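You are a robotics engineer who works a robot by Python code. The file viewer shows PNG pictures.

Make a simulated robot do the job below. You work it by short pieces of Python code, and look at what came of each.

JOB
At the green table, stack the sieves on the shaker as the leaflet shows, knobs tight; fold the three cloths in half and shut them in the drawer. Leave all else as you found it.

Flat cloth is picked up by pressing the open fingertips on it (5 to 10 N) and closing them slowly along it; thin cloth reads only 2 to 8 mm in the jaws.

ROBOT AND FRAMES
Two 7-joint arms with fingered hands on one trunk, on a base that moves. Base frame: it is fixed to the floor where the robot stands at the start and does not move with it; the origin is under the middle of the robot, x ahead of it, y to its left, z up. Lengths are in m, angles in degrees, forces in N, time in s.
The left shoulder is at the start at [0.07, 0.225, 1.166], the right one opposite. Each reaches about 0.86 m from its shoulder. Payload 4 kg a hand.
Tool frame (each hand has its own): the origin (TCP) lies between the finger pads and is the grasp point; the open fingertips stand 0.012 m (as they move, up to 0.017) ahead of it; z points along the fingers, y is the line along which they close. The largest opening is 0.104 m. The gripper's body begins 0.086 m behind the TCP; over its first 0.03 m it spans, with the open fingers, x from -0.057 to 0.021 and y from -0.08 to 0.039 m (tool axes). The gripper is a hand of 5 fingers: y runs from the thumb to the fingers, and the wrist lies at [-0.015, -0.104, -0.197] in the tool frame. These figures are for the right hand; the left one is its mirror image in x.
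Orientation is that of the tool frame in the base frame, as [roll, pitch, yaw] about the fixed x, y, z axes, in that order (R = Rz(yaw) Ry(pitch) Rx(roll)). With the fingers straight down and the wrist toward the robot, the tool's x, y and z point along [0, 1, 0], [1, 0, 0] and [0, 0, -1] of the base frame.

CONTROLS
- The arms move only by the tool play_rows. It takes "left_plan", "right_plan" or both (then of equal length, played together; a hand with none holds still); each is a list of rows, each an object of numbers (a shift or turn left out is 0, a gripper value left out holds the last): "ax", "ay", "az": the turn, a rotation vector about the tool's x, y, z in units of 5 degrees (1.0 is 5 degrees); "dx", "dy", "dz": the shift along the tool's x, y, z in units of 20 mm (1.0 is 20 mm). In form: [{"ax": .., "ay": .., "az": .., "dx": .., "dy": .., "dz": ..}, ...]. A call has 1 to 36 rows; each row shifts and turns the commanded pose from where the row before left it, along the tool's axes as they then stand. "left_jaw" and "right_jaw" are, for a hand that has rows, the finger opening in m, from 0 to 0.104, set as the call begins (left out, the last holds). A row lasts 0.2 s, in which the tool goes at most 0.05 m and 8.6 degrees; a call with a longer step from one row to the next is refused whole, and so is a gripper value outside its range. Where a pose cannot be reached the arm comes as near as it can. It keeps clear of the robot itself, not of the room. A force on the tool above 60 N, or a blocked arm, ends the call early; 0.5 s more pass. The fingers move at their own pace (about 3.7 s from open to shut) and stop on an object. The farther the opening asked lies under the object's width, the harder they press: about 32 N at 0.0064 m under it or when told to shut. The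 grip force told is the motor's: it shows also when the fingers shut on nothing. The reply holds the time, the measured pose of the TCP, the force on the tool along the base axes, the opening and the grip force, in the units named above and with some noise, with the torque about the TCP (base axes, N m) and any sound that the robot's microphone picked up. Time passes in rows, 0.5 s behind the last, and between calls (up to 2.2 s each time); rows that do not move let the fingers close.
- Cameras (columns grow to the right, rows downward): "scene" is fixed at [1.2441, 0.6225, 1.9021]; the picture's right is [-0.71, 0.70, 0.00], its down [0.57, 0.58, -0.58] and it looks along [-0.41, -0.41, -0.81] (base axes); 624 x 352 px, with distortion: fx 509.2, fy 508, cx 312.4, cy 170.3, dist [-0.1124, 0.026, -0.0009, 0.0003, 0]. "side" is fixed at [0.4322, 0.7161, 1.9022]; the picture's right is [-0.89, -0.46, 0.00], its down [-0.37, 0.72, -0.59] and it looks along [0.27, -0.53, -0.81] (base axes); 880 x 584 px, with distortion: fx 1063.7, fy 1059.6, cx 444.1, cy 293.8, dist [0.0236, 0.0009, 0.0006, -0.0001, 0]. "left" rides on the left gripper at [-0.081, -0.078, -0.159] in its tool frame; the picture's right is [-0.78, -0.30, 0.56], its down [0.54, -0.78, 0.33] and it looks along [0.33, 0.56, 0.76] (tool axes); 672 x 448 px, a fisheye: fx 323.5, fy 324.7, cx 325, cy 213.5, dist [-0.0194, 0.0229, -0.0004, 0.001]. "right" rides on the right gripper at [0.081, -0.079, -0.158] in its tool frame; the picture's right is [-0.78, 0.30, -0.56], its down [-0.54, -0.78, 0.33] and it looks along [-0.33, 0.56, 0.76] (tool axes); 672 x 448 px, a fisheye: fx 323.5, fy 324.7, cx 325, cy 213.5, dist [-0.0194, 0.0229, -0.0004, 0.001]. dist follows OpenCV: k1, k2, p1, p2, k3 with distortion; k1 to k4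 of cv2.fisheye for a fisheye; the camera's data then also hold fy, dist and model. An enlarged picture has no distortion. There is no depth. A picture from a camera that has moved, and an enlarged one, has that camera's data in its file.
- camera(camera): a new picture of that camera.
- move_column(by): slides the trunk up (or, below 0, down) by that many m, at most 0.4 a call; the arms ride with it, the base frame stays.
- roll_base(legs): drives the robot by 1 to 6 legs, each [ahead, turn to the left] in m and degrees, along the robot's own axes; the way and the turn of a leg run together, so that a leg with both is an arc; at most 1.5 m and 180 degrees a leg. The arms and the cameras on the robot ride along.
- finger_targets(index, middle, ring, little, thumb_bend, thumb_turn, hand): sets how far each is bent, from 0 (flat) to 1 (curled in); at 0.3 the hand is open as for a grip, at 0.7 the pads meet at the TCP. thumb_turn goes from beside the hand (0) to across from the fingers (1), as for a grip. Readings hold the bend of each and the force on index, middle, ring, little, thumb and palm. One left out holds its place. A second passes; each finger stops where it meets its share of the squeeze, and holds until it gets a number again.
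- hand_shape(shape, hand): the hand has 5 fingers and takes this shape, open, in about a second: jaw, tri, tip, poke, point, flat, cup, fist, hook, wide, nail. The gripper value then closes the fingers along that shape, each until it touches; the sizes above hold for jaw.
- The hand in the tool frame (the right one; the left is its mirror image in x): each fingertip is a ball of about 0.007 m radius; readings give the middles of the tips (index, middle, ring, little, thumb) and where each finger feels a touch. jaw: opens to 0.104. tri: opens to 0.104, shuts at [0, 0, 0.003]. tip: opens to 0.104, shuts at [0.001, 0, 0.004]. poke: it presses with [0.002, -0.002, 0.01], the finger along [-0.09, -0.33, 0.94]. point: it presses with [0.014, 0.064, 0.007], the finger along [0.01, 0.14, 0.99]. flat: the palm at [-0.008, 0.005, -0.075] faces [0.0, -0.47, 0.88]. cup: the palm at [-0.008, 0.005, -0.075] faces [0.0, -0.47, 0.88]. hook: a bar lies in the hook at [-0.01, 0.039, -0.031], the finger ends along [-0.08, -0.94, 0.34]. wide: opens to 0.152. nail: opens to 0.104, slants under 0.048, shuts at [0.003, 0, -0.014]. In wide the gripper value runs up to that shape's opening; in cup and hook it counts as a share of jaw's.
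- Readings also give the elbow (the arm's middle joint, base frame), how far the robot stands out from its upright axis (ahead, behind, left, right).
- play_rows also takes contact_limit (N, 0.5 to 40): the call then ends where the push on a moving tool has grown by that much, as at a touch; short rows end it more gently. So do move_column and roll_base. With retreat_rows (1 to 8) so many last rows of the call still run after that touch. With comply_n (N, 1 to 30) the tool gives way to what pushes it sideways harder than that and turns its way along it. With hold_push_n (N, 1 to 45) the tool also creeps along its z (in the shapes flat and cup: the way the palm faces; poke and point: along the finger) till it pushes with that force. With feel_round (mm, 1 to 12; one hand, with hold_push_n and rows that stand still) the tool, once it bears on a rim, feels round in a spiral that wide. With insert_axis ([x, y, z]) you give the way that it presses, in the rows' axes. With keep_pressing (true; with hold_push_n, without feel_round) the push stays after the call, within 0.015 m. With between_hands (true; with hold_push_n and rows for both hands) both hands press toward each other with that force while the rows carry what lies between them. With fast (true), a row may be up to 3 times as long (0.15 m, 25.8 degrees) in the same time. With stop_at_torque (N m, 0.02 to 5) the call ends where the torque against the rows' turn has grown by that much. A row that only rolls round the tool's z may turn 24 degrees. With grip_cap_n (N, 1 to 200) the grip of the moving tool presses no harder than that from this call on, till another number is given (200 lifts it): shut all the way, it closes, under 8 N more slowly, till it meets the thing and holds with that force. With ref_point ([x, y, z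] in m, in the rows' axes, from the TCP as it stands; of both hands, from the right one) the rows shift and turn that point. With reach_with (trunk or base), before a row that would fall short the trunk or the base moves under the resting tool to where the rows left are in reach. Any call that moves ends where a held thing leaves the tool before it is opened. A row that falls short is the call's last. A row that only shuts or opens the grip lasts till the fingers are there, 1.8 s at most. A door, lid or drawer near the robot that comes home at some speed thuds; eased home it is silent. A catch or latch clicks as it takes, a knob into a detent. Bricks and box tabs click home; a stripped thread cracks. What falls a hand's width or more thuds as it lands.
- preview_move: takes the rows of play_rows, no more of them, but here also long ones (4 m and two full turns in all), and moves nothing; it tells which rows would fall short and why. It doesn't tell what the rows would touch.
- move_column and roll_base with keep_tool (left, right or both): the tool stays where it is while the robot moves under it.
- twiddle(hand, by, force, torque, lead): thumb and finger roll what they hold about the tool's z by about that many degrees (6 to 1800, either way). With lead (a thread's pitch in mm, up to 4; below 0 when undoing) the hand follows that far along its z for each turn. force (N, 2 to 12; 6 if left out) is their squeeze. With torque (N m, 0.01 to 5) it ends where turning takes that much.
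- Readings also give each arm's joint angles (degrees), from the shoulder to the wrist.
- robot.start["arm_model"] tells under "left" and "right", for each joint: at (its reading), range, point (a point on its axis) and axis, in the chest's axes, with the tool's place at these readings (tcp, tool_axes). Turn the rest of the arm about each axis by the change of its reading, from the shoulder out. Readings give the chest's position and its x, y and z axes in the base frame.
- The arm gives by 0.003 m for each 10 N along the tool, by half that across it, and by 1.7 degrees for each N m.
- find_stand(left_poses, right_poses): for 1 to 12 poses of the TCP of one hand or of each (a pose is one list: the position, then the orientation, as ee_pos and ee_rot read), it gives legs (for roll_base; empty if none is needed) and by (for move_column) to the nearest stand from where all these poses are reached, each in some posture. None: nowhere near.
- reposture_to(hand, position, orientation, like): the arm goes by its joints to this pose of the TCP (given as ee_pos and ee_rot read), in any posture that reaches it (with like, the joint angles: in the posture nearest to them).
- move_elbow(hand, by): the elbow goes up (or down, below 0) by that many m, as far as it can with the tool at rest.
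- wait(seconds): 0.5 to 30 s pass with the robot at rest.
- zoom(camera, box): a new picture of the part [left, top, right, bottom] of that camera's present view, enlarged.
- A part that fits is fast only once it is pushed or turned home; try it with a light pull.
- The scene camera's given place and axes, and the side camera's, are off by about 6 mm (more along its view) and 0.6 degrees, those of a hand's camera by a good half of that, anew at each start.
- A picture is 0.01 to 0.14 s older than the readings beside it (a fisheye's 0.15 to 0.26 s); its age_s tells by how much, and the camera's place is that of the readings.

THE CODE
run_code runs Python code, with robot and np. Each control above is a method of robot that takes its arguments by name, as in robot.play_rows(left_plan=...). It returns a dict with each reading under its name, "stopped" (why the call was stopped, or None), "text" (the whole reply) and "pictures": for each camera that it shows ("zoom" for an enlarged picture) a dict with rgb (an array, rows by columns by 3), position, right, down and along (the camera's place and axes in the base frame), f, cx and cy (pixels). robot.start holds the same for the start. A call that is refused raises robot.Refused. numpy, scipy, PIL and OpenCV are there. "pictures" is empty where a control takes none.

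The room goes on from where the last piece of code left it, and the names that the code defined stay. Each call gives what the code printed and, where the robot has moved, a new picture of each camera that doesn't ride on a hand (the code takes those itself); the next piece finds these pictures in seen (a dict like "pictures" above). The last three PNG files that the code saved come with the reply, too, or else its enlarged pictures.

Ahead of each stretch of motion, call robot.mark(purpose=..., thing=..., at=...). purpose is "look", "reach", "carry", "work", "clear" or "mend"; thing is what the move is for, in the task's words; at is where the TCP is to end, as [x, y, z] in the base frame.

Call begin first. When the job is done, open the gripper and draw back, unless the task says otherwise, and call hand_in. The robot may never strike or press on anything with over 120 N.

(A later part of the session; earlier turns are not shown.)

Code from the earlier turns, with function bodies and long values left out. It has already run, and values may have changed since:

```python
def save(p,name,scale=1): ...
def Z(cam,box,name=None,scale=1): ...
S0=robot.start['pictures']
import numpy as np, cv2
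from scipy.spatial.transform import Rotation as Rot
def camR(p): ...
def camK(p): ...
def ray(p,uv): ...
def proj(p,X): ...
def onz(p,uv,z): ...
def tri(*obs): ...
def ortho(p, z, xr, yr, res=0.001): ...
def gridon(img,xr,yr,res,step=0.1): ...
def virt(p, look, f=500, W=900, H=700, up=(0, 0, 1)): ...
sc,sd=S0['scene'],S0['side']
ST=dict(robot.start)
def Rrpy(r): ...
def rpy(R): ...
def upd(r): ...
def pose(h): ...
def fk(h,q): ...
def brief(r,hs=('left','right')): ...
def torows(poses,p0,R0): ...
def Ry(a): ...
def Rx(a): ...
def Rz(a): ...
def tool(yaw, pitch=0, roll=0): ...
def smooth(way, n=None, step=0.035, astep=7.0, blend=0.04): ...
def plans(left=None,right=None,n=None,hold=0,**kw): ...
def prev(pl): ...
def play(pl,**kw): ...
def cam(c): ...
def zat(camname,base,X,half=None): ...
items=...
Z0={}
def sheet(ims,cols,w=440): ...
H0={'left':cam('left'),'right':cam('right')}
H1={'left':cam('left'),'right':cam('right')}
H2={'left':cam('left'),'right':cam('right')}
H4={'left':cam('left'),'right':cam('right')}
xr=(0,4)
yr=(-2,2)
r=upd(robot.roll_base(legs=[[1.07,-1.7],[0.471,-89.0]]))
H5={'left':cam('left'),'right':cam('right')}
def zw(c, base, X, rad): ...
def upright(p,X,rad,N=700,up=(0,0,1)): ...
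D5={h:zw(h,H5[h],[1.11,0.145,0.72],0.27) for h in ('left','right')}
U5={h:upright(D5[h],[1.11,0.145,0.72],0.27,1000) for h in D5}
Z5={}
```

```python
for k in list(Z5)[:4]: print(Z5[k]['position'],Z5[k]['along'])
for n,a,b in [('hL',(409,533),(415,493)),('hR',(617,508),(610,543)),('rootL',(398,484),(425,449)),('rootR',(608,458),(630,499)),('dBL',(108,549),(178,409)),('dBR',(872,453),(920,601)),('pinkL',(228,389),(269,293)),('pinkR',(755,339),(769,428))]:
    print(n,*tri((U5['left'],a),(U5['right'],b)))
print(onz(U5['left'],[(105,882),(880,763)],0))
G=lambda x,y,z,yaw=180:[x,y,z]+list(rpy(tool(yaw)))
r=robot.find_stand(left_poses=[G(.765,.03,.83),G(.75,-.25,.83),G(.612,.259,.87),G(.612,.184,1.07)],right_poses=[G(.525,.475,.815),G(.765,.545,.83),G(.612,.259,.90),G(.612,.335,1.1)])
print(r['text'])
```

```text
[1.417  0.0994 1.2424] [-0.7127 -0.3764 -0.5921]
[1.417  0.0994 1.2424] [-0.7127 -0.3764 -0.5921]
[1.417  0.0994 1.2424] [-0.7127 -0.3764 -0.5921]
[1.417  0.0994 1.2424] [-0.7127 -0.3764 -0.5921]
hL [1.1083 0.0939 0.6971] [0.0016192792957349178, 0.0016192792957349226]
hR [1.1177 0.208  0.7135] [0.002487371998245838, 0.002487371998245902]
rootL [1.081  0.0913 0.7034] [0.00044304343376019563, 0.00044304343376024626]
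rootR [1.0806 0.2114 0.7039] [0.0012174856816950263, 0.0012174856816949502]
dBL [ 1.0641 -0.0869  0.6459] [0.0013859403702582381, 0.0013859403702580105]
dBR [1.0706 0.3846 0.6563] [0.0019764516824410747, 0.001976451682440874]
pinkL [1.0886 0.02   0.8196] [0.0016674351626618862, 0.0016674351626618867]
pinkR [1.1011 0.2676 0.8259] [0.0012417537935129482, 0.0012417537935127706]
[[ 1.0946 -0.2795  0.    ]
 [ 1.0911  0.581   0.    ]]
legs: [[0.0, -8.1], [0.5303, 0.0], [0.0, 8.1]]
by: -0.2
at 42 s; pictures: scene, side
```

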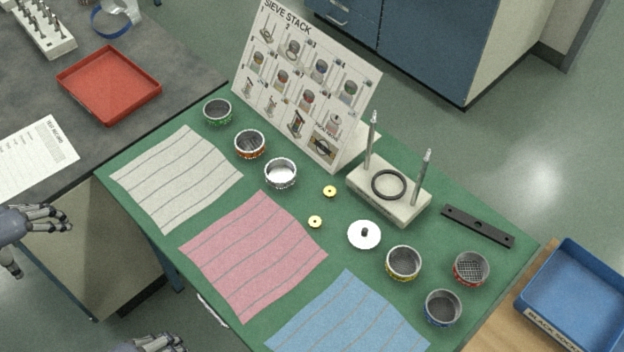

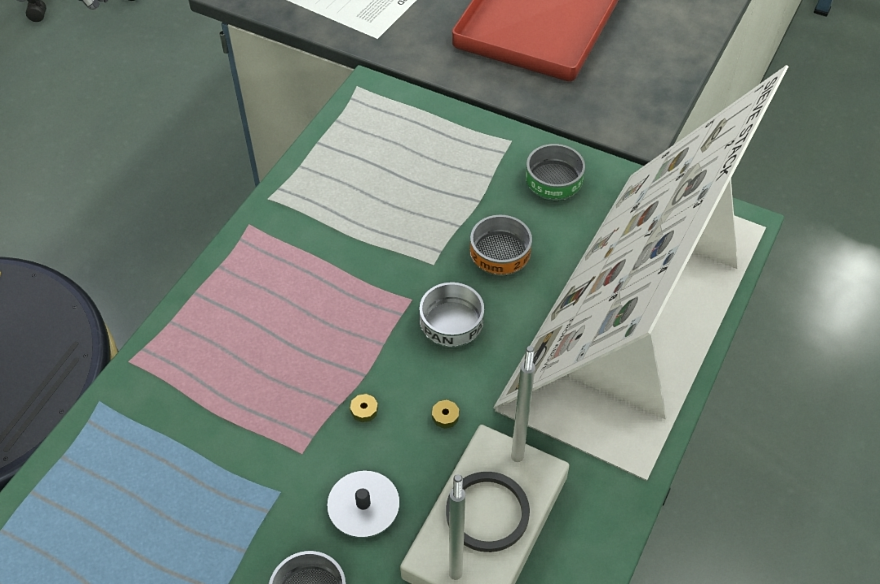

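```python
robot.mark(purpose='reach',thing='pan',at=[0.84,0.02,0.92])
r=upd(robot.roll_base(legs=[[0.455,-3.2]])); brief(r)
H6={'left':cam('left'),'right':cam('right')}
def zoomall(H,keys=None,rad=0.09):
    out={}
    for h in H:
        for k,X in items.items():
            if keys and k not in keys: continue
            c=camR(H[h])@(np.array(X)-H[h]['position'])
            uv=proj(H[h],X)
            if c[2]<0.3*np.linalg.norm(c) or not(0<uv[0]<672 and 0<uv[1]<448): continue
            try: p=zw(h,H[h],X,rad)
            except robot.Refused as e: p=None
            if p is not None: out[h,k]=p
    return out
Z6=zoomall(H6)
save(H6['left'],'z1.png',1.6); save(H6['right'],'z2.png',1.6)
```

```text
t 44.8 stopped None base [1.2314, 0.176, 178.9] chest [1.2373, 0.1744, 1.4354]
  left [0.8254, 0.031, 1.1105] [164.9, 0.0, -90.8] F [0.4, 0.4, 1.3] T [-0.22, -0.02, 0.02] w 0.1036 g 0.1 jaw ff [0.0, 0.1, 0.0, 0.0, 0.1, 0.1] q [-11.2, 14.4, -22.5, 140.5, -14.3, -77.5, 26.1] el [1.205, -0.125, 1.117]
  right [0.8295, 0.3309, 1.11] [164.9, 0.0, -90.9] F [0.1, 0.0, -1.2] T [-0.24, 0.1, -0.11] w 0.1036 g 0.0 jaw ff [0.0, 0.0, 0.0, 0.0, 0.1, 0.1] q [-8.1, 21.1, -26.5, 140.3, -13.3, -79.1, 33.5] el [1.196, 0.51, 1.125]
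at 45 s; pictures: scene, side, z1.png, z2.png
```

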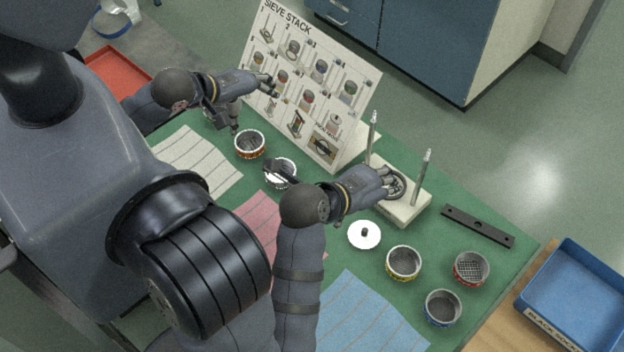

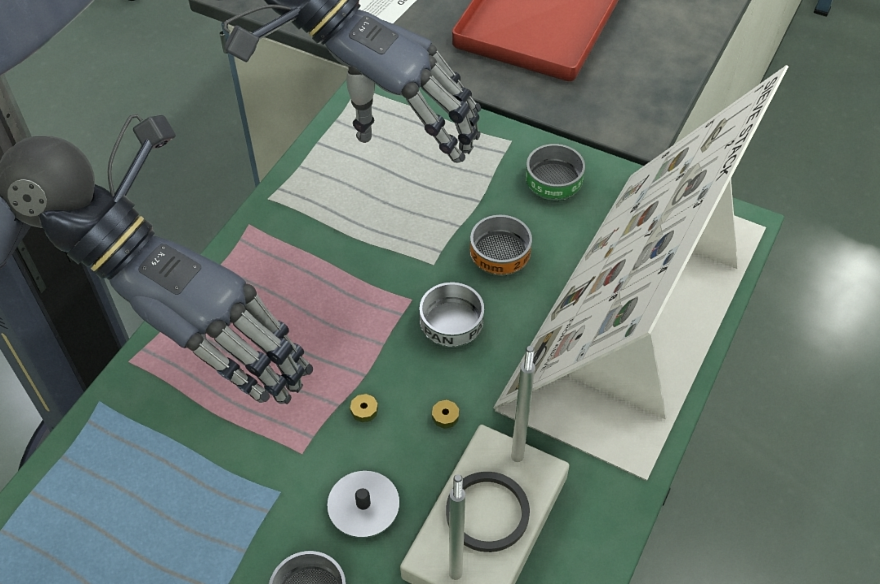

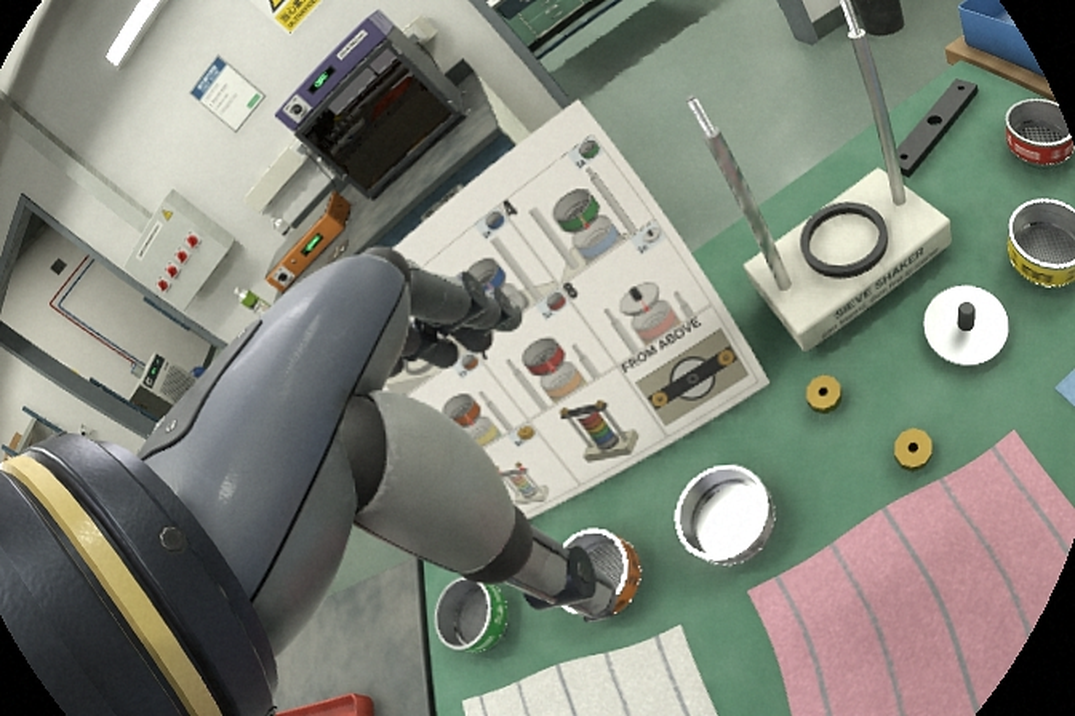

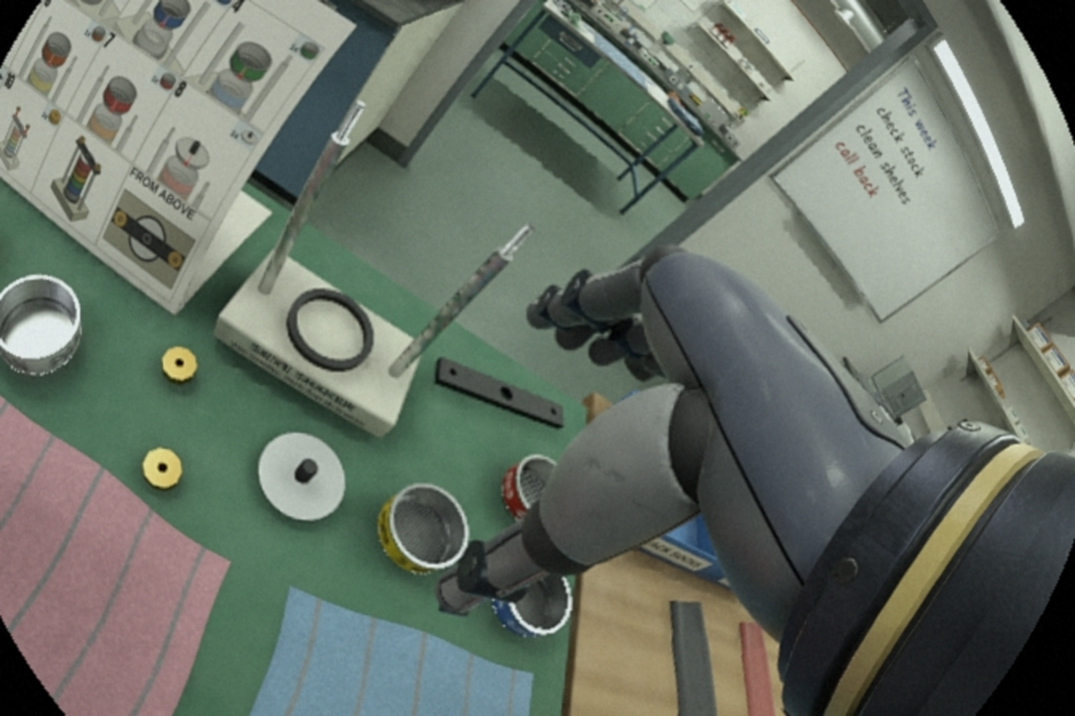

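```python
robot.mark(purpose='reach',thing='pan',at=[0.825,0.03,0.93])
r=upd(robot.move_column(by=-0.18)); brief(r)
H7={'left':cam('left'),'right':cam('right')}
Z7=zoomall(H7,rad=0.07)
save(H7['left'],'z1.png',1.6); save(H7['right'],'z2.png',1.6)
save(sheet([upright(v,items[k[1]],0.06,300)['rgb'] for k,v in Z7.items()],5,280),'z3.png')
print(list(Z7))
```

```text
t 47.5 stopped None base [1.2314, 0.176, 178.9] chest [1.2353, 0.1743, 1.2555]
  left [0.8237, 0.0306, 0.9306] [164.9, 0.0, -90.8] F [0.2, -0.3, -0.4] T [-0.07, 0.2, -0.03] w 0.1036 g 0.1 jaw ff [0.1, 0.1, 0.0, 0.1, 0.0, 0.1] q [-11.2, 14.4, -22.4, 140.5, -14.1, -77.6, 26.0] el [1.205, -0.125, 0.937]
  right [0.8277, 0.3308, 0.93] [164.9, 0.0, -90.9] F [-0.3, -0.4, 0.0] T [0.04, -0.01, 0.04] w 0.1036 g 0.0 jaw ff [0.0, 0.0, 0.1, 0.0, 0.0, 0.1] q [-8.0, 21.0, -26.5, 140.4, -13.3, -79.2, 33.4] el [1.196, 0.5101, 0.945]
[('left', 'pan'), ('left', 'orange'), ('left', 'green'), ('left', 'yellow'), ('left', 'lid'), ('left', 'knobA'), ('left', 'knobB'), ('left', 'ring'), ('right', 'pan'), ('right', 'yellow'), ('right', 'blue'), ('right', 'red'), ('right', 'lid'), ('right', 'knobA'), ('right', 'knobB'), ('right', 'ring'), ('right', 'postL'), ('right', 'bar')]
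at 48 s; pictures: scene, side, z1.png, z2.png, z3.png
```

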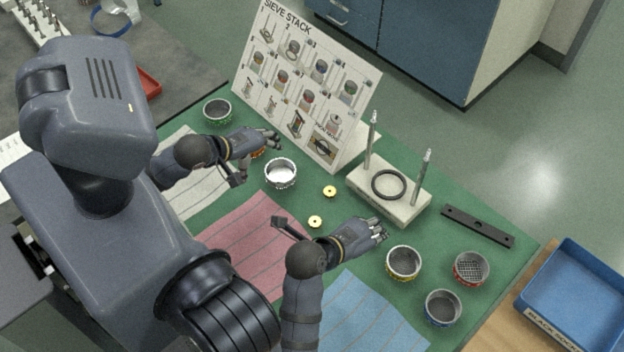

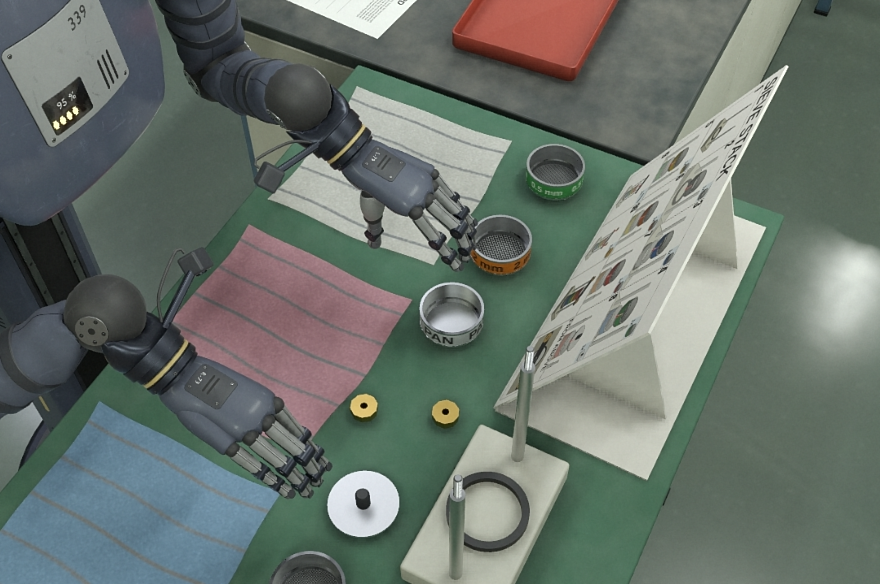

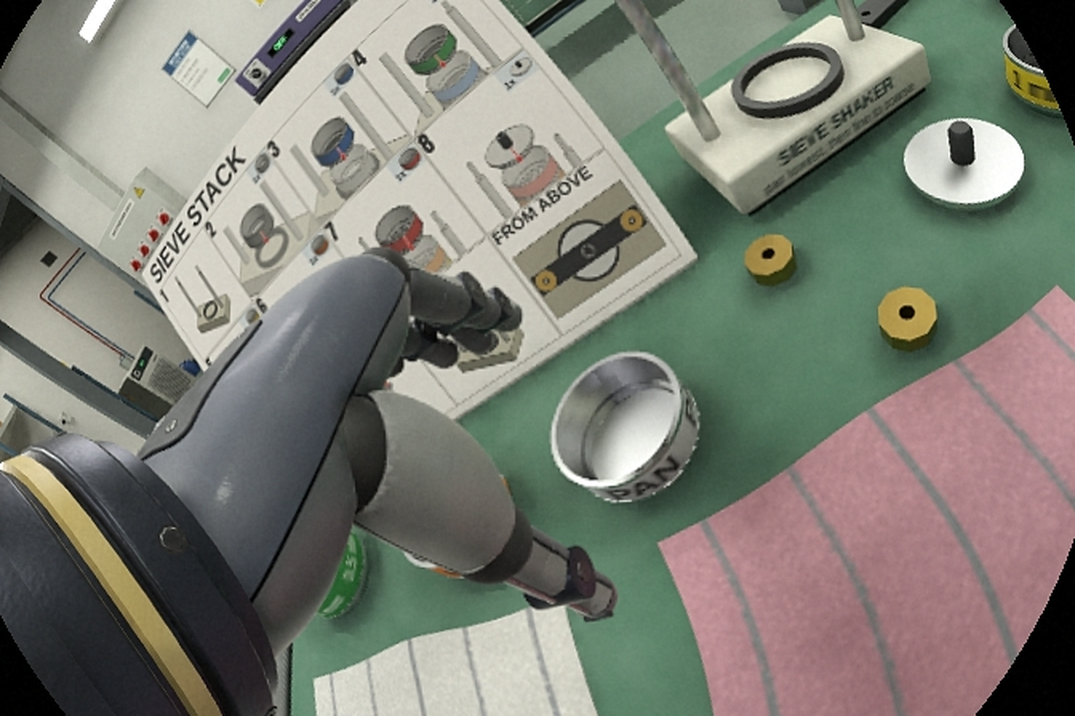

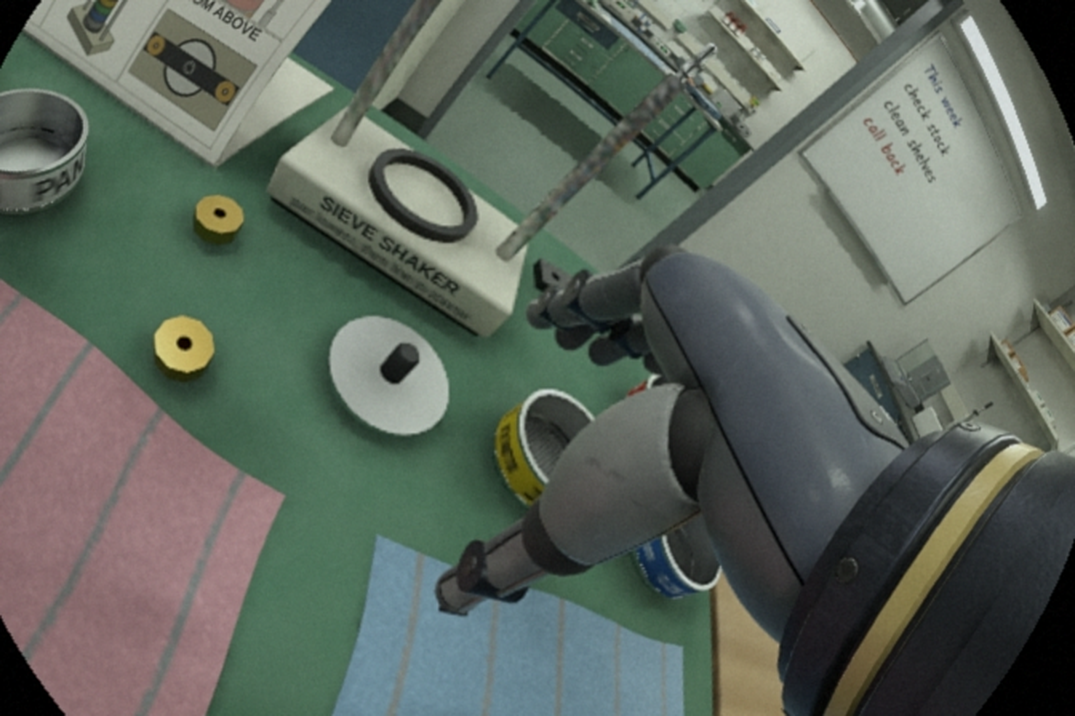

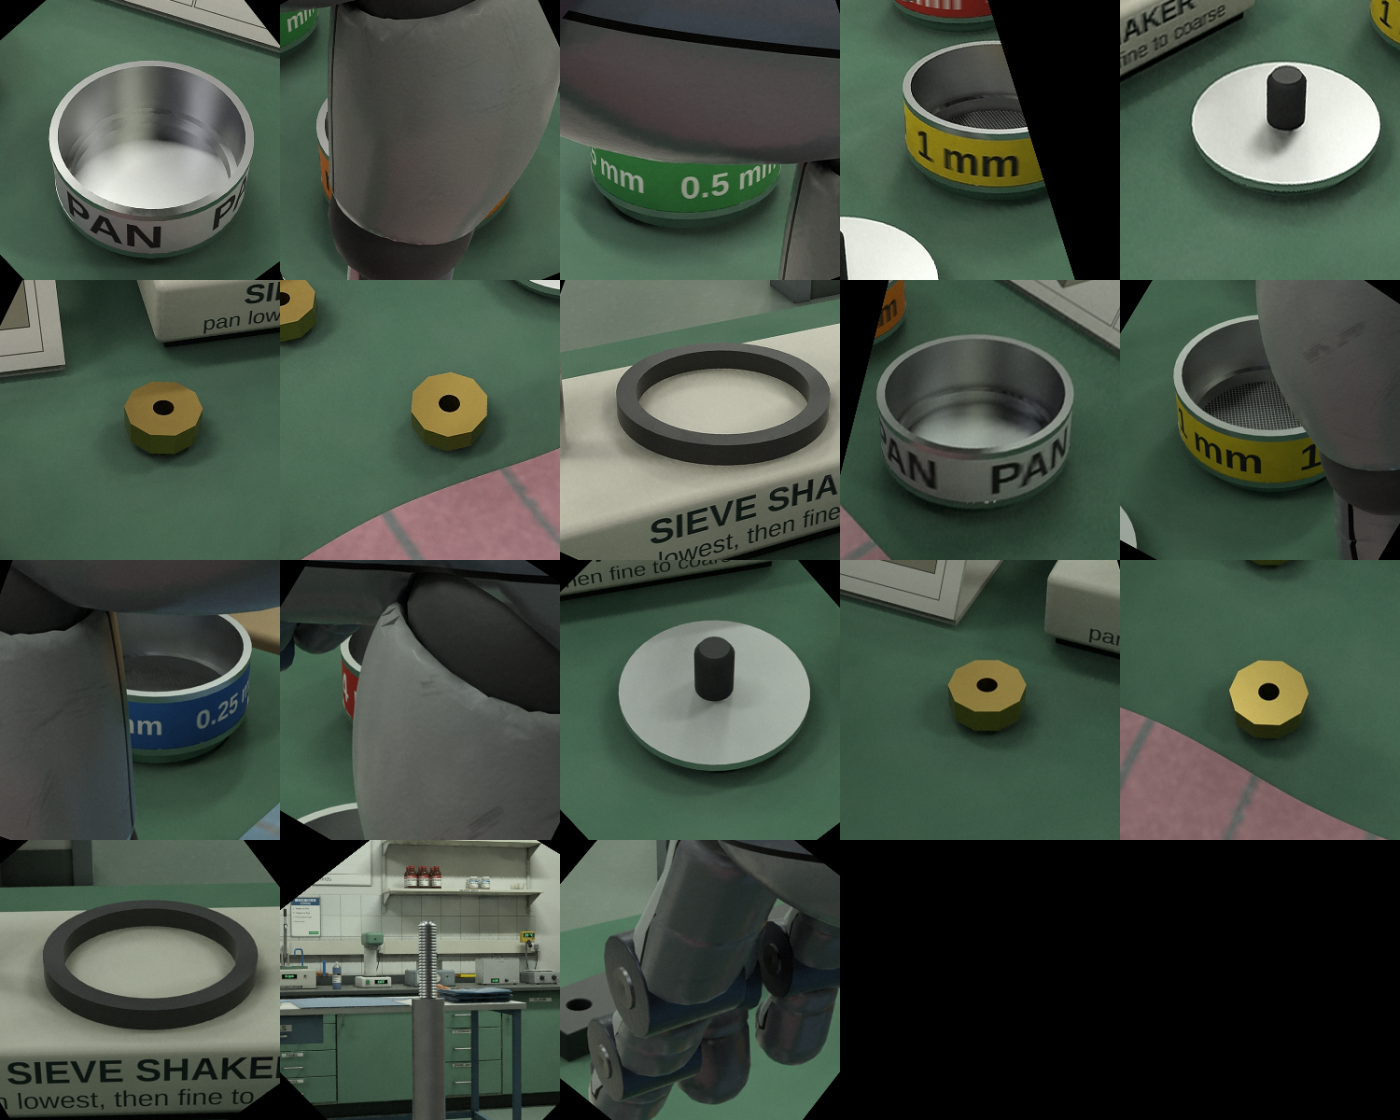

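```python
open('lib3.py','w').write('''
from scipy.optimize import least_squares
from scipy import ndimage as ndi
def patch(p,X,half,N=400):
    s=np.linspace(-half,half,N); A,B=np.meshgrid(s,s)   # col -> +x , row -> -y  (seen from above)
    P=np.c_[X[0]+A.ravel(),X[1]-B.ravel(),np.full(A.size,X[2])]
    uv=proj(p,P).reshape(N,N,2).astype(np.float32); H,W=p['rgb'].shape[:2]
    src=p['rgb']
    sc_=np.hypot(*(uv[N//2,N//2+1]-uv[N//2,N//2]))
    if sc_>1.5: src=cv2.GaussianBlur(src,(0,0),sc_*0.35)
    img=cv2.remap(src,uv[...,0],uv[...,1],cv2.INTER_CUBIC)
    ok=(uv[...,0]>1)&(uv[...,0]<W-2)&(uv[...,1]>1)&(uv[...,1]<H-2)
    return img,ok,2*half/(N-1),sc_
def findcirc(p,X,radii,search=0.015,rtol=0.05,N=400,sign=None,angs=None,win=None):
    radii=np.atleast_1d(radii).astype(float); half=radii.max()*1.12+search
    img,ok,res,s=patch(p,X,half,N)
    sig=max(1.0,0.5/s)
    g=np.stack([ndi.gaussian_filter(np.sqrt(img[...,c].astype(float)+8),sig) for c in range(3)],-1)
    gx=np.gradient(g,axis=1); gy=np.gradient(g,axis=0); okk=ndi.binary_erosion(ok,iterations=4)
    gx*=okk[...,None]; gy*=okk[...,None]
    a=(gx*gx).sum(-1); b=(gx*gy).sum(-1); c=(gy*gy).sum(-1); m=np.sqrt(a+c)+1e-9
    th0=max(np.percentile(m,88),0.03); wgt=m/(m+th0)
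    C=((a-c)+2j*b)/(m*m)*wgt
    from scipy.signal import fftconvolve
    best=None
    for k in np.arange(1-rtol,1+rtol+1e-6,max(0.006,0.7*res/radii.max())):
        n=int(radii.max()*k/res)+3; u=np.arange(-n,n+1); U,V=np.meshgrid(u,u); rr=np.hypot(U,V); t=np.arctan2(V,U)
        K=sum(np.exp(-0.5*((rr-r*k/res)/0.9)**2) for r in radii)
        if angs is not None: K=K*angs(np.degrees(np.arctan2(-V,U)))
        K=K/K.sum()*np.exp(-2j*t)
        S=fftconvolve(C,K[::-1,::-1],'same').real
        ns=int(search/res); c0=N//2; sub=S[c0-ns:c0+ns+1,c0-ns:c0+ns+1]; i,j=np.unravel_index(sub.argmax(),sub.shape)
        if best is None or sub[i,j]>best[0]: best=(sub[i,j],j+c0-ns,i+c0-ns,k)
    score,cx,cy,k=best; rs=radii*k/res
    T=np.linspace(0,2*np.pi,180,endpoint=False)
    if angs is not None: T=T[angs(np.degrees(np.arctan2(-np.sin(T),np.cos(T))))>0]
    w_=win or max(2.5,1.2*sig)
    for it in range(2):
        pts=[]
        for ri,r in enumerate(rs):
            o=np.arange(-w_,w_+0.01,0.25); xs=cx+np.outer(np.cos(T),r+o); ys=cy+np.outer(np.sin(T),r+o)
            G=0
            for ch in range(3):
                G=G+(ndi.map_coordinates(gx[...,ch],[ys,xs],order=3,prefilter=True)*np.cos(T)[:,None]+ndi.map_coordinates(gy[...,ch],[ys,xs],order=3)*np.sin(T)[:,None])**2
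            G=np.sqrt(G); j=G.argmax(1)
            for q in range(len(T)):
                if 0<j[q]<len(o)-1 and G[q,j[q]]>0.35*th0: pts.append((xs[q,j[q]],ys[q,j[q]],ri,min(1,G[q,j[q]]/th0)))
        pts=np.array(pts)
        if len(pts)<12: return None
        f=lambda v:np.r_[(np.hypot(pts[:,0]-v[0],pts[:,1]-v[1])-v[2:][pts[:,2].astype(int)])*pts[:,3],0.01*(v[2:]-rs)]
        v=least_squares(f,np.r_[cx,cy,rs],loss='cauchy',f_scale=0.5*sig).x; cx,cy,rs=v[0],v[1],v[2:]
    e=np.hypot(pts[:,0]-cx,pts[:,1]-cy)-rs[pts[:,2].astype(int)]; inl=np.abs(e)<0.9*sig
    Xc=np.array([X[0]-half+cx*res,X[1]+half-cy*res,X[2]])
    vis=img.copy()
    for x,y,_,_ in pts[inl][::3]: cv2.circle(vis,(int(round(x)),int(round(y))),1,(255,0,0),-1)
    cv2.drawMarker(vis,(int(round(cx)),int(round(cy))),(0,255,255),0,10,1)
    return dict(X=Xc,r=rs*res,frac=inl.sum()/(len(T)*len(rs)),score=score,vis=vis,rms=float(np.sqrt(np.mean(e[inl]**2))*res),px=res/s)
def lab(img,t):
    img=np.ascontiguousarray(img); cv2.putText(img,t,(4,int(img.shape[0]*0.08)+4),0,img.shape[0]/450,(255,255,0),max(1,img.shape[0]//250)); return img
''')
exec(open('lib3.py').read())
vs=[]
for k,X,rad in [('pan',[0.765,0.03,0.848],[0.04,0.036]),('orange',[0.76,-0.10,0.848],[0.04,0.036]),('green',[0.75,-0.25,0.848],[0.04,0.036]),('lid',[0.745,0.297,0.818],[0.04]),('knobA',[0.716,0.155,0.822],[0.0045]),('ring',[0.612,0.259,0.855],[0.046,0.037])]:
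    for c,p in (('side',Z0['side',k]),('scene',Z0['scene',k]),('L6',Z6['left',k])):
        o=findcirc(p,X,rad,rtol=0.08 if len(rad)>1 or rad[0]>.01 else 0.25)
        print(k,c,o['X'],o['r'],round(o['frac'],2),round(o['rms']*1000,2)); vs.append(lab(o['vis'],k+' '+c))
save(sheet(vs,6,260),'z1.png')
```

```text
pan side [0.7682 0.0407 0.848 ] [0.0393 0.036 ] 0.94 0.05
pan scene [0.7712 0.029  0.848 ] [0.0398 0.0362] 0.85 0.08
pan L6 [0.7776 0.0399 0.848 ] [0.0402 0.0368] 0.85 0.05
orange side [ 0.7621 -0.0867  0.848 ] [0.0393 0.036 ] 0.95 0.06
orange scene [ 0.7646 -0.1001  0.848 ] [0.0398 0.0361] 0.99 0.1
orange L6 [ 0.7721 -0.0906  0.848 ] [0.0403 0.0368] 0.54 0.07
green side [ 0.7514 -0.2366  0.848 ] [0.0392 0.036 ] 0.99 0.06
green scene [ 0.7536 -0.252   0.848 ] [0.0398 0.0362] 1.0 0.1
green L6 [ 0.7619 -0.2444  0.848 ] [0.0402 0.0368] 0.91 0.05
lid side [0.7445 0.3029 0.818 ] [0.0396] 1.0 0.05
lid scene [0.7433 0.2941 0.818 ] [0.0399] 1.0 0.06
lid L6 [0.7478 0.3127 0.818 ] [0.0408] 1.0 0.04
knobA side [0.7156 0.1603 0.822 ] [0.0043] 1.0 0.02
knobA scene [0.7149 0.1504 0.822 ] [0.0041] 1.0 0.03
knobA L6 [0.7196 0.1653 0.822 ] [0.0044] 1.0 0.03
ring side [0.6126 0.2628 0.855 ] [0.0444 0.0363] 0.77 0.07
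ring scene [0.6108 0.2544 0.855 ] [0.0446 0.0365] 0.91 0.09
ring L6 [0.6115 0.2718 0.855 ] [0.0458 0.0375] 0.93 0.06
at 48 s; pictures: z1.png
```

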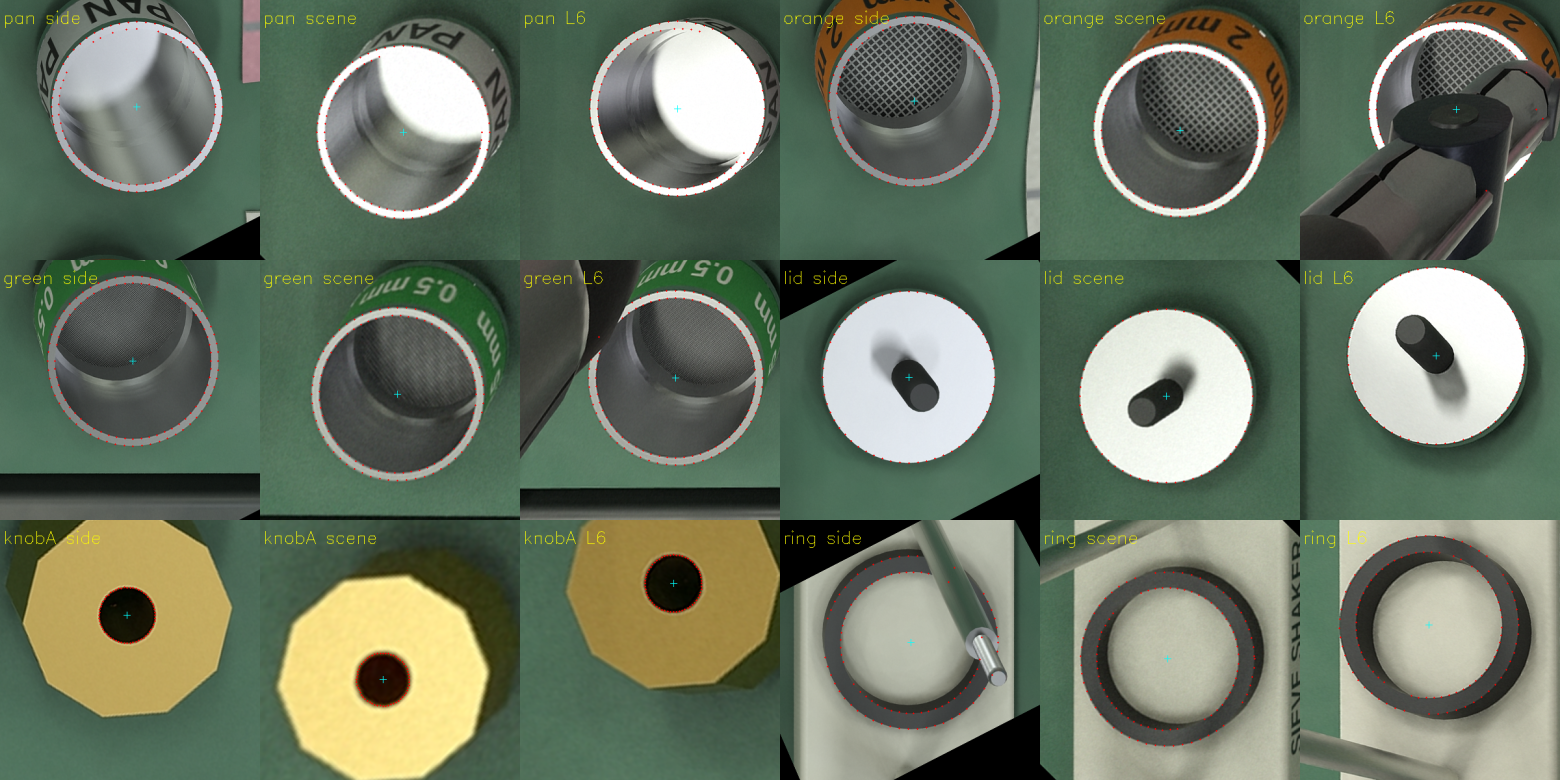

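```python
open('lib4.py','w').write('''
def corr(p,c,d=None):
    d=CAL[c] if d is None else d
    R=camR(p); q=dict(p)
    q['position']=np.array(p['position'])+R.T@d[:3]
    R2=Rot.from_rotvec(d[3:]).as_matrix().T@R
    q['right'],q['down'],q['along']=R2
    return q
def observe(view,c,p,k,search,minfrac=0.4):
    q=corr(p,c); X=PT[k]; uv=proj(q,X); H,W=p['rgb'].shape[:2]
    if not(0<uv[0]<W and 0<uv[1]<H) or (camR(q)@(X-q['position']))[2]<0: return None
    rad=RAD[k]
    o=findcirc(q,X,rad,search=search,rtol=0.03 if rad[0]>0.02 else 0.12,N=300 if rad[0]>0.02 else 200)
    if o is None or o['frac']<minfrac: return None
    d=camR(q)@(o['X']-q['position']); d/=np.linalg.norm(d)
    o.update(view=view,c=c,k=k,d=d,P=np.array(p['position']),R=camR(p),sig=0.0001+0.2*o['px']/max(o['frac'],0.3)**2)
    o['vis']=lab(o['vis'],view+' '+k)
    return o
def BA(obs,extra=None,verbose=True,vs=(0.0005,0.08)):
    global CAL,VN
    cams=['scene','side','left','right']; ks=sorted({o['k'] for o in obs}); views=sorted({o['view'] for o in obs if o['c'] in('left','right')})
    x0=np.r_[np.concatenate([CAL[c] for c in cams]),np.concatenate([PT[k] for k in ks]),np.zeros(6*len(views))]
    ci=np.array([cams.index(o['c']) for o in obs]); ki=np.array([ks.index(o['k']) for o in obs]); vi=np.array([views.index(o['view']) if o['view'] in views else -1 for o in obs])
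    P=np.array([o['P'] for o in obs]); R=np.array([o['R'] for o in obs]); D=np.array([o['d'] for o in obs]); S=np.array([o['sig'] for o in obs])
    pri=np.concatenate([[.006,.006,.009]+[np.radians(.6)]*3]*2+[[.003,.003,.004]+[np.radians(.35)]*3]*2)
    def un(x): return x[:24].reshape(4,6),x[24:24+3*len(ks)].reshape(-1,3),x[24+3*len(ks):].reshape(-1,6)
    def err(x):
        C,X,V=un(x); d=C[ci]+np.vstack([V,np.zeros(6)])[vi]
        pos=P+np.einsum('nji,nj->ni',R,d[:,:3]); dw=np.einsum('nji,nj->ni',R,Rot.from_rotvec(d[:,3:]).apply(D))
        return np.cross(X[ki]-pos,dw)
    def f(x):
        C,X,V=un(x); e=err(x)/S[:,None]; n=np.linalg.norm(e,axis=1)+1e-9
        e=e*(np.sqrt(4*np.log1p(n*n/4))/n)[:,None]
        out=[e.ravel(),x[:24]/pri,(V/np.r_[[vs[0]]*3,[np.radians(vs[1])]*3]).ravel()]
        if extra: out.append(extra(dict(zip(ks,X)),dict(zip(cams,C))))
        return np.concatenate(out)
    s=least_squares(f,x0,x_scale=0.001); C,X,V=un(s.x)
    cov=np.linalg.pinv(s.jac.T@s.jac); sd_=np.sqrt(np.diag(cov))
    for c,v in zip(cams,C): CAL[c]=v
    for k,v in zip(ks,X): PT[k]=v
    VN=dict(zip(views,V))
    e=np.linalg.norm(err(s.x),axis=1)
    for o,v in zip(obs,e): o['err']=v
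    if verbose:
        for i,c in enumerate(cams): print(c,(CAL[c][:3]*1000).round(1),np.degrees(CAL[c][3:]).round(2),'sd',(sd_[6*i:6*i+3]*1000).round(1),np.degrees(sd_[6*i+3:6*i+6]).round(2))
        for i,k in enumerate(ks): print(k,PT[k].round(4),'sd',(sd_[24+3*i:27+3*i]*1000).round(1),'n',(ki==i).sum())
        print('median err mm',np.median(e)*1000,'bad',[(o['view'],o['k'],round(o['err']*1000,1)) for o in obs if o['err']>4*o['sig']])
''')
exec(open('lib4.py').read())
CAL={c:np.zeros(6) for c in ('scene','side','left','right')}
PT={'pan':[0.772,0.036,0.85],'orange':[0.766,-0.093,0.85],'green':[0.755,-0.244,0.85],'yellow':[0.745,0.42,0.85],'blue':[0.768,0.55,0.85],'red':[0.648,0.54,0.85],'lid':[0.745,0.301,0.82],'knobA':[0.716,0.158,0.824],'knobB':[0.805,0.193,0.824],'ring':[0.612,0.261,0.858]}
pb=Z0['scene','bar']
for k,uv in (('barA',(101,1045-984)),('barC',(219,1103-984)),('barB',(341,1165-984))):
    PT[k]=onz(pb,np.array(uv)*624/440,0.818)+[0,0.005,0]; print(k,PT[k])
PT={k:np.array(v,float) for k,v in PT.items()}
RAD={k:[0.0397,0.0363] for k in ('pan','orange','green','yellow','blue','red')}
RAD.update(lid=[0.04],knobA=[0.0043],knobB=[0.0043],ring=[0.045,0.0367],barA=[0.0047],barB=[0.0047],barC=[0.0098])
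def srcs():
    for (c,k),p in Z0.items(): yield c,c,k,p
    for n,ZZ in (('5',Z5),('6',Z6),('7',Z7)):
        for (c,k),p in ZZ.items(): yield c[0].upper()+n,c,k,p
def collect(search):
    obs=[]
    for v,c,k,p in srcs():
        for kk in (['barA','barB','barC'] if k=='bar' else [k]):
            if kk in RAD:
                o=observe(v,c,p,kk,search,0.5)
                if o: obs.append(o)
    return obs
import time; t0=time.time()
obs=collect(0.02); print(len(obs),time.time()-t0)
BA(obs)
```

```text
barA [0.5417 0.4062 0.818 ]
barC [0.5245 0.4802 0.818 ]
barB [0.5085 0.5545 0.818 ]
78 7.550133466720581
scene [-6.2  0.3  2.5] [-0.03  0.4  -0.43] sd [2.6 3.  2.6] [0.14 0.11 0.1 ]
side [-1.7 -3.9  5.3] [ 0.29 -0.17 -0.1 ] sd [3.8 3.5 2.5] [0.16 0.17 0.11]
left [-2.9 -0.5  4.3] [ 0.36 -0.1  -0.07] sd [2.1 2.  2.5] [0.09 0.12 0.12]
right [1.9 2.2 1.9] [ 0.71 -0.28  0.12] sd [2.1 2.  2.4] [0.09 0.1  0.13]
barA [0.549  0.406  0.8356] sd [2.4 2.2 2.3] n 6
barB [0.5154 0.552  0.8356] sd [2.4 2.2 2.4] n 5
barC [0.5323 0.479  0.8356] sd [2.4 2.2 2.4] n 5
blue [0.7678 0.5465 0.8592] sd [2.3 2.2 2.4] n 3
green [ 0.7597 -0.2365  0.8597] sd [2.6 2.4 2.6] n 4
knobA [0.7213 0.1602 0.8386] sd [2.4 2.3 2.3] n 8
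knobB [0.8087 0.1962 0.8385] sd [2.4 2.2 2.3] n 8
lid [0.749  0.3014 0.8355] sd [2.3 2.2 2.3] n 8
orange [ 0.7697 -0.0876  0.8596] sd [2.5 2.3 2.4] n 5
pan [0.7753 0.039  0.8594] sd [2.4 2.3 2.3] n 8
red [0.6479 0.5364 0.8595] sd [2.3 2.2 2.4] n 3
ring [0.6191 0.262  0.8726] sd [2.4 2.2 2.3] n 8
yellow [0.7463 0.4173 0.8592] sd [2.3 2.2 2.3] n 7
median err mm 0.08627825305218605 bad []
at 48 s; pictures: none, as the robot has not moved
```

```python
obs=collect(0.005)
ex=[]
for n,HH in (('S',{h:S0[h] for h in('left','right')}),('0',H0),('1',H1),('2',H2)):
    for h,p in HH.items():
        for k in RAD:
            if RAD[k][0]<0.02 and not k.startswith('knob'): continue
            o=observe(h[0].upper()+n,h,p,k,0.012,0.5)
            if o: ex.append(o)
for i,o in enumerate(ex): print(i,o['view'],o['k'],((o['X']-PT[o['k']])*1000).round(1),(o['r']*1000).round(1),round(o['frac'],2),round(o['px']*1000,2))
save(sheet([o['vis'] for o in ex],7,200),'z1.png')
```

```text
0 LS blue [5.2 5.1 0. ] [36.9 35.8] 0.54 2.83
1 LS ring [-6.2 -1.8  0. ] [43.7 35.7] 0.83 3.01
2 L0 knobA [4.5 0.6 0. ] [3.9] 1.0 3.96
3 L0 knobB [11.   3.3  0. ] [3.7] 0.67 4.97
4 L1 lid [1.8 1.2 0. ] [40.] 0.95 2.78
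5 L1 knobA [0.4 0.  0. ] [3.1] 1.0 2.59
6 L1 knobB [2.3 0.5 0. ] [3.1] 1.0 3.19
7 L1 ring [-0.8 -0.3  0. ] [44.  35.8] 0.85 2.05
8 R1 yellow [-1.   0.8  0. ] [40.1 34.8] 0.88 2.55
9 R1 lid [-2.4 -0.2  0. ] [39.8] 0.62 2.59
10 R1 knobB [ 9.2 -1.5  0. ] [3.3] 0.69 2.97
11 R1 ring [-3.5 -1.6  0. ] [43.8 35.8] 0.89 1.96
12 R2 blue [-6.8  6.3  0. ] [34.8 34.8] 0.69 4.69
13 R2 red [-4.2  4.5  0. ] [37.3 37. ] 0.66 3.68
at 48 s; pictures: z1.png
```

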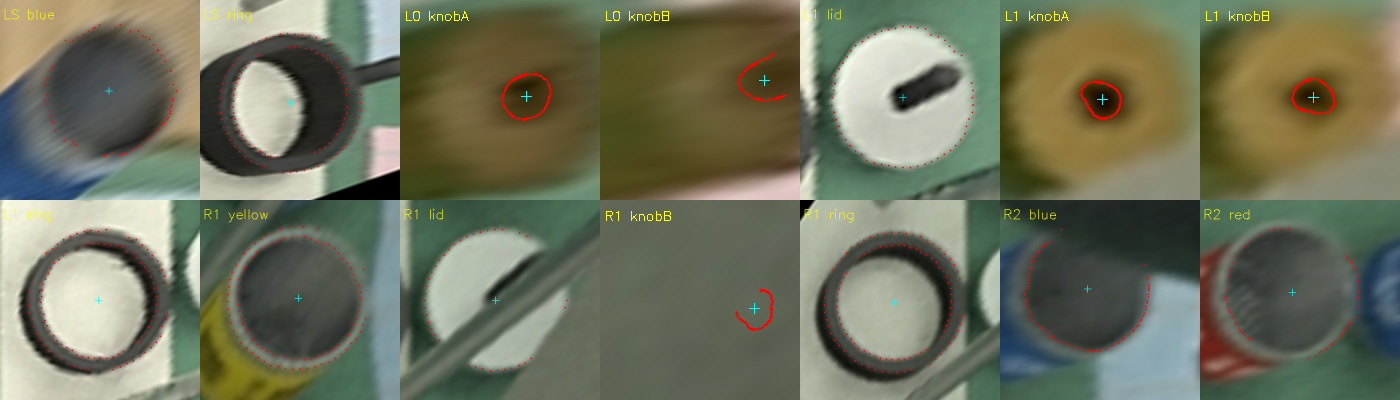

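```python
ex=[ex[i] for i in (4,5,6,7,8,9,11)]
for o in ex: o['sig']=0.0007
obs=obs+ex
BA(obs)
def tips(h):
    p,R=pose(h); return p+np.array(ST[h+'_fingertips'])@R.T
def drawc(q,X,r,col=(255,0,0)):
    uv=proj(q,X); D=np.linalg.norm(X-q['position'])
    cv2.circle(q['rgb'],(int(round(uv[0]*16)),int(round(uv[1]*16))),int(q['f']*r/D*16),col,1,cv2.LINE_AA,4)
ims=[]
for h in ('left','right'):
    T=tips(h); 
    for X in (T[0],T[4]):
        for c,base in ((h,H7[h]),('side',sd),('scene',sc)):
            p=corr(zw(c,corr(base,c),X,0.04),c); q=upright(p,X,0.025,400)
            for t in T: drawc(q,t,0.007)
            ims.append(lab(q['rgb'],h+' '+c))
save(sheet(ims,6,260),'z1.png')
```

```text
scene [-6.1 -1.4  3.7] [-0.1   0.42 -0.44] sd [2.2 2.7 2.3] [0.12 0.09 0.09]
side [ 1.3 -4.4  5.4] [ 0.24 -0.26 -0.05] sd [3.5 3.1 2.3] [0.13 0.16 0.1 ]
left [-3.3 -0.7  5.6] [ 0.31 -0.01 -0.1 ] sd [1.5 1.3 1.5] [0.08 0.09 0.1 ]
right [1.5 1.3 2.7] [ 0.68 -0.26  0.08] sd [1.5 1.4 1.4] [0.08 0.08 0.09]
barA [0.5483 0.4058 0.8351] sd [0.9 0.6 2.3] n 6
barB [0.5147 0.5518 0.8354] sd [1.  0.8 2.3] n 6
barC [0.5315 0.4788 0.8352] sd [0.9 0.7 2.3] n 5
blue [0.7669 0.5462 0.859 ] sd [0.9 0.7 2.3] n 3
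green [ 0.7588 -0.2367  0.8586] sd [0.8 0.7 2.4] n 4
knobA [0.7205 0.16   0.8379] sd [0.6 0.5 2.2] n 9
knobB [0.8079 0.196  0.838 ] sd [0.6 0.5 2.2] n 9
lid [0.7481 0.3012 0.835 ] sd [0.6 0.5 2.2] n 10
orange [ 0.7689 -0.0878  0.8587] sd [0.7 0.6 2.3] n 5
pan [0.7745 0.0388 0.8587] sd [0.6 0.5 2.3] n 8
red [0.6471 0.5361 0.8592] sd [0.9 0.7 2.3] n 3
ring [0.6181 0.2617 0.8718] sd [0.6 0.5 2.2] n 10
yellow [0.7455 0.4171 0.8591] sd [0.7 0.6 2.2] n 8
median err mm 0.0906631017849496 bad [('R7', 'barB', np.float64(2.7))]
at 48 s; pictures: z1.png
```

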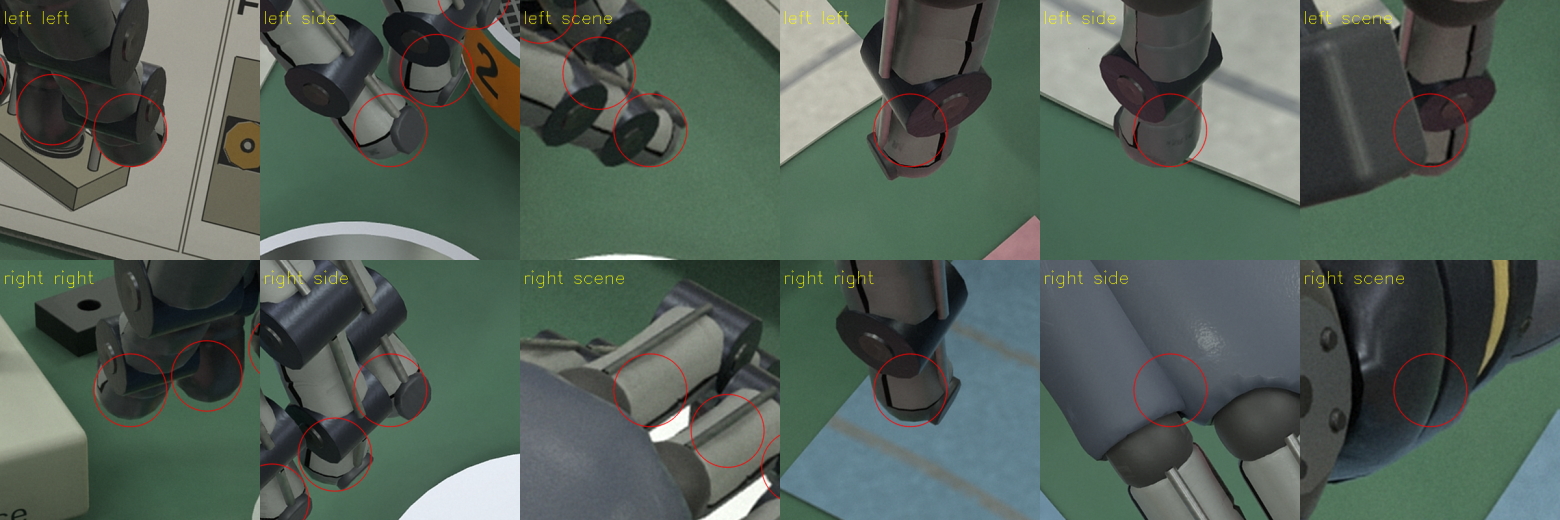

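```python
def cv_(c,p,view=None):
    d=CAL[c]+(VN.get(view,0) if view else 0); return corr(p,c,d)
V={}
for v,c,k,p in srcs(): V[v,k]=cv_(c,p,v)
UP={}
ims=[]
for k,X in (('postR',[0.618,0.187,1.06]),('postL',[0.618,0.337,1.06])):
    for v in ('side','scene','L6','R6','R5'):
        if (v,k) in V:
            q=upright(V[v,k],X,0.03,300); UP[v,k]=q; ims.append(lab(q['rgb'].copy(),v+k))
        else: ims.append(np.zeros((300,300,3),np.uint8))
save(sheet(ims,5,300),'z1.png')
UP['a']=upright(V['L7','yellow'],[0.7455,0.4171,0.84],0.05,700); UP['b']=upright(V['R7','pan'],[0.7745,0.0388,0.84],0.05,700)
UP['c']=upright(V['L5','blue'],[0.7669,0.5462,0.84],0.05,700); UP['d']=upright(V['L7','lid'],[0.7481,0.3012,0.835],0.05,700)
save(sheet([UP[k]['rgb'] for k in 'abcd'],2,700),'z2.png')
```

```text
at 48 s; pictures: z1.png, z2.png
```

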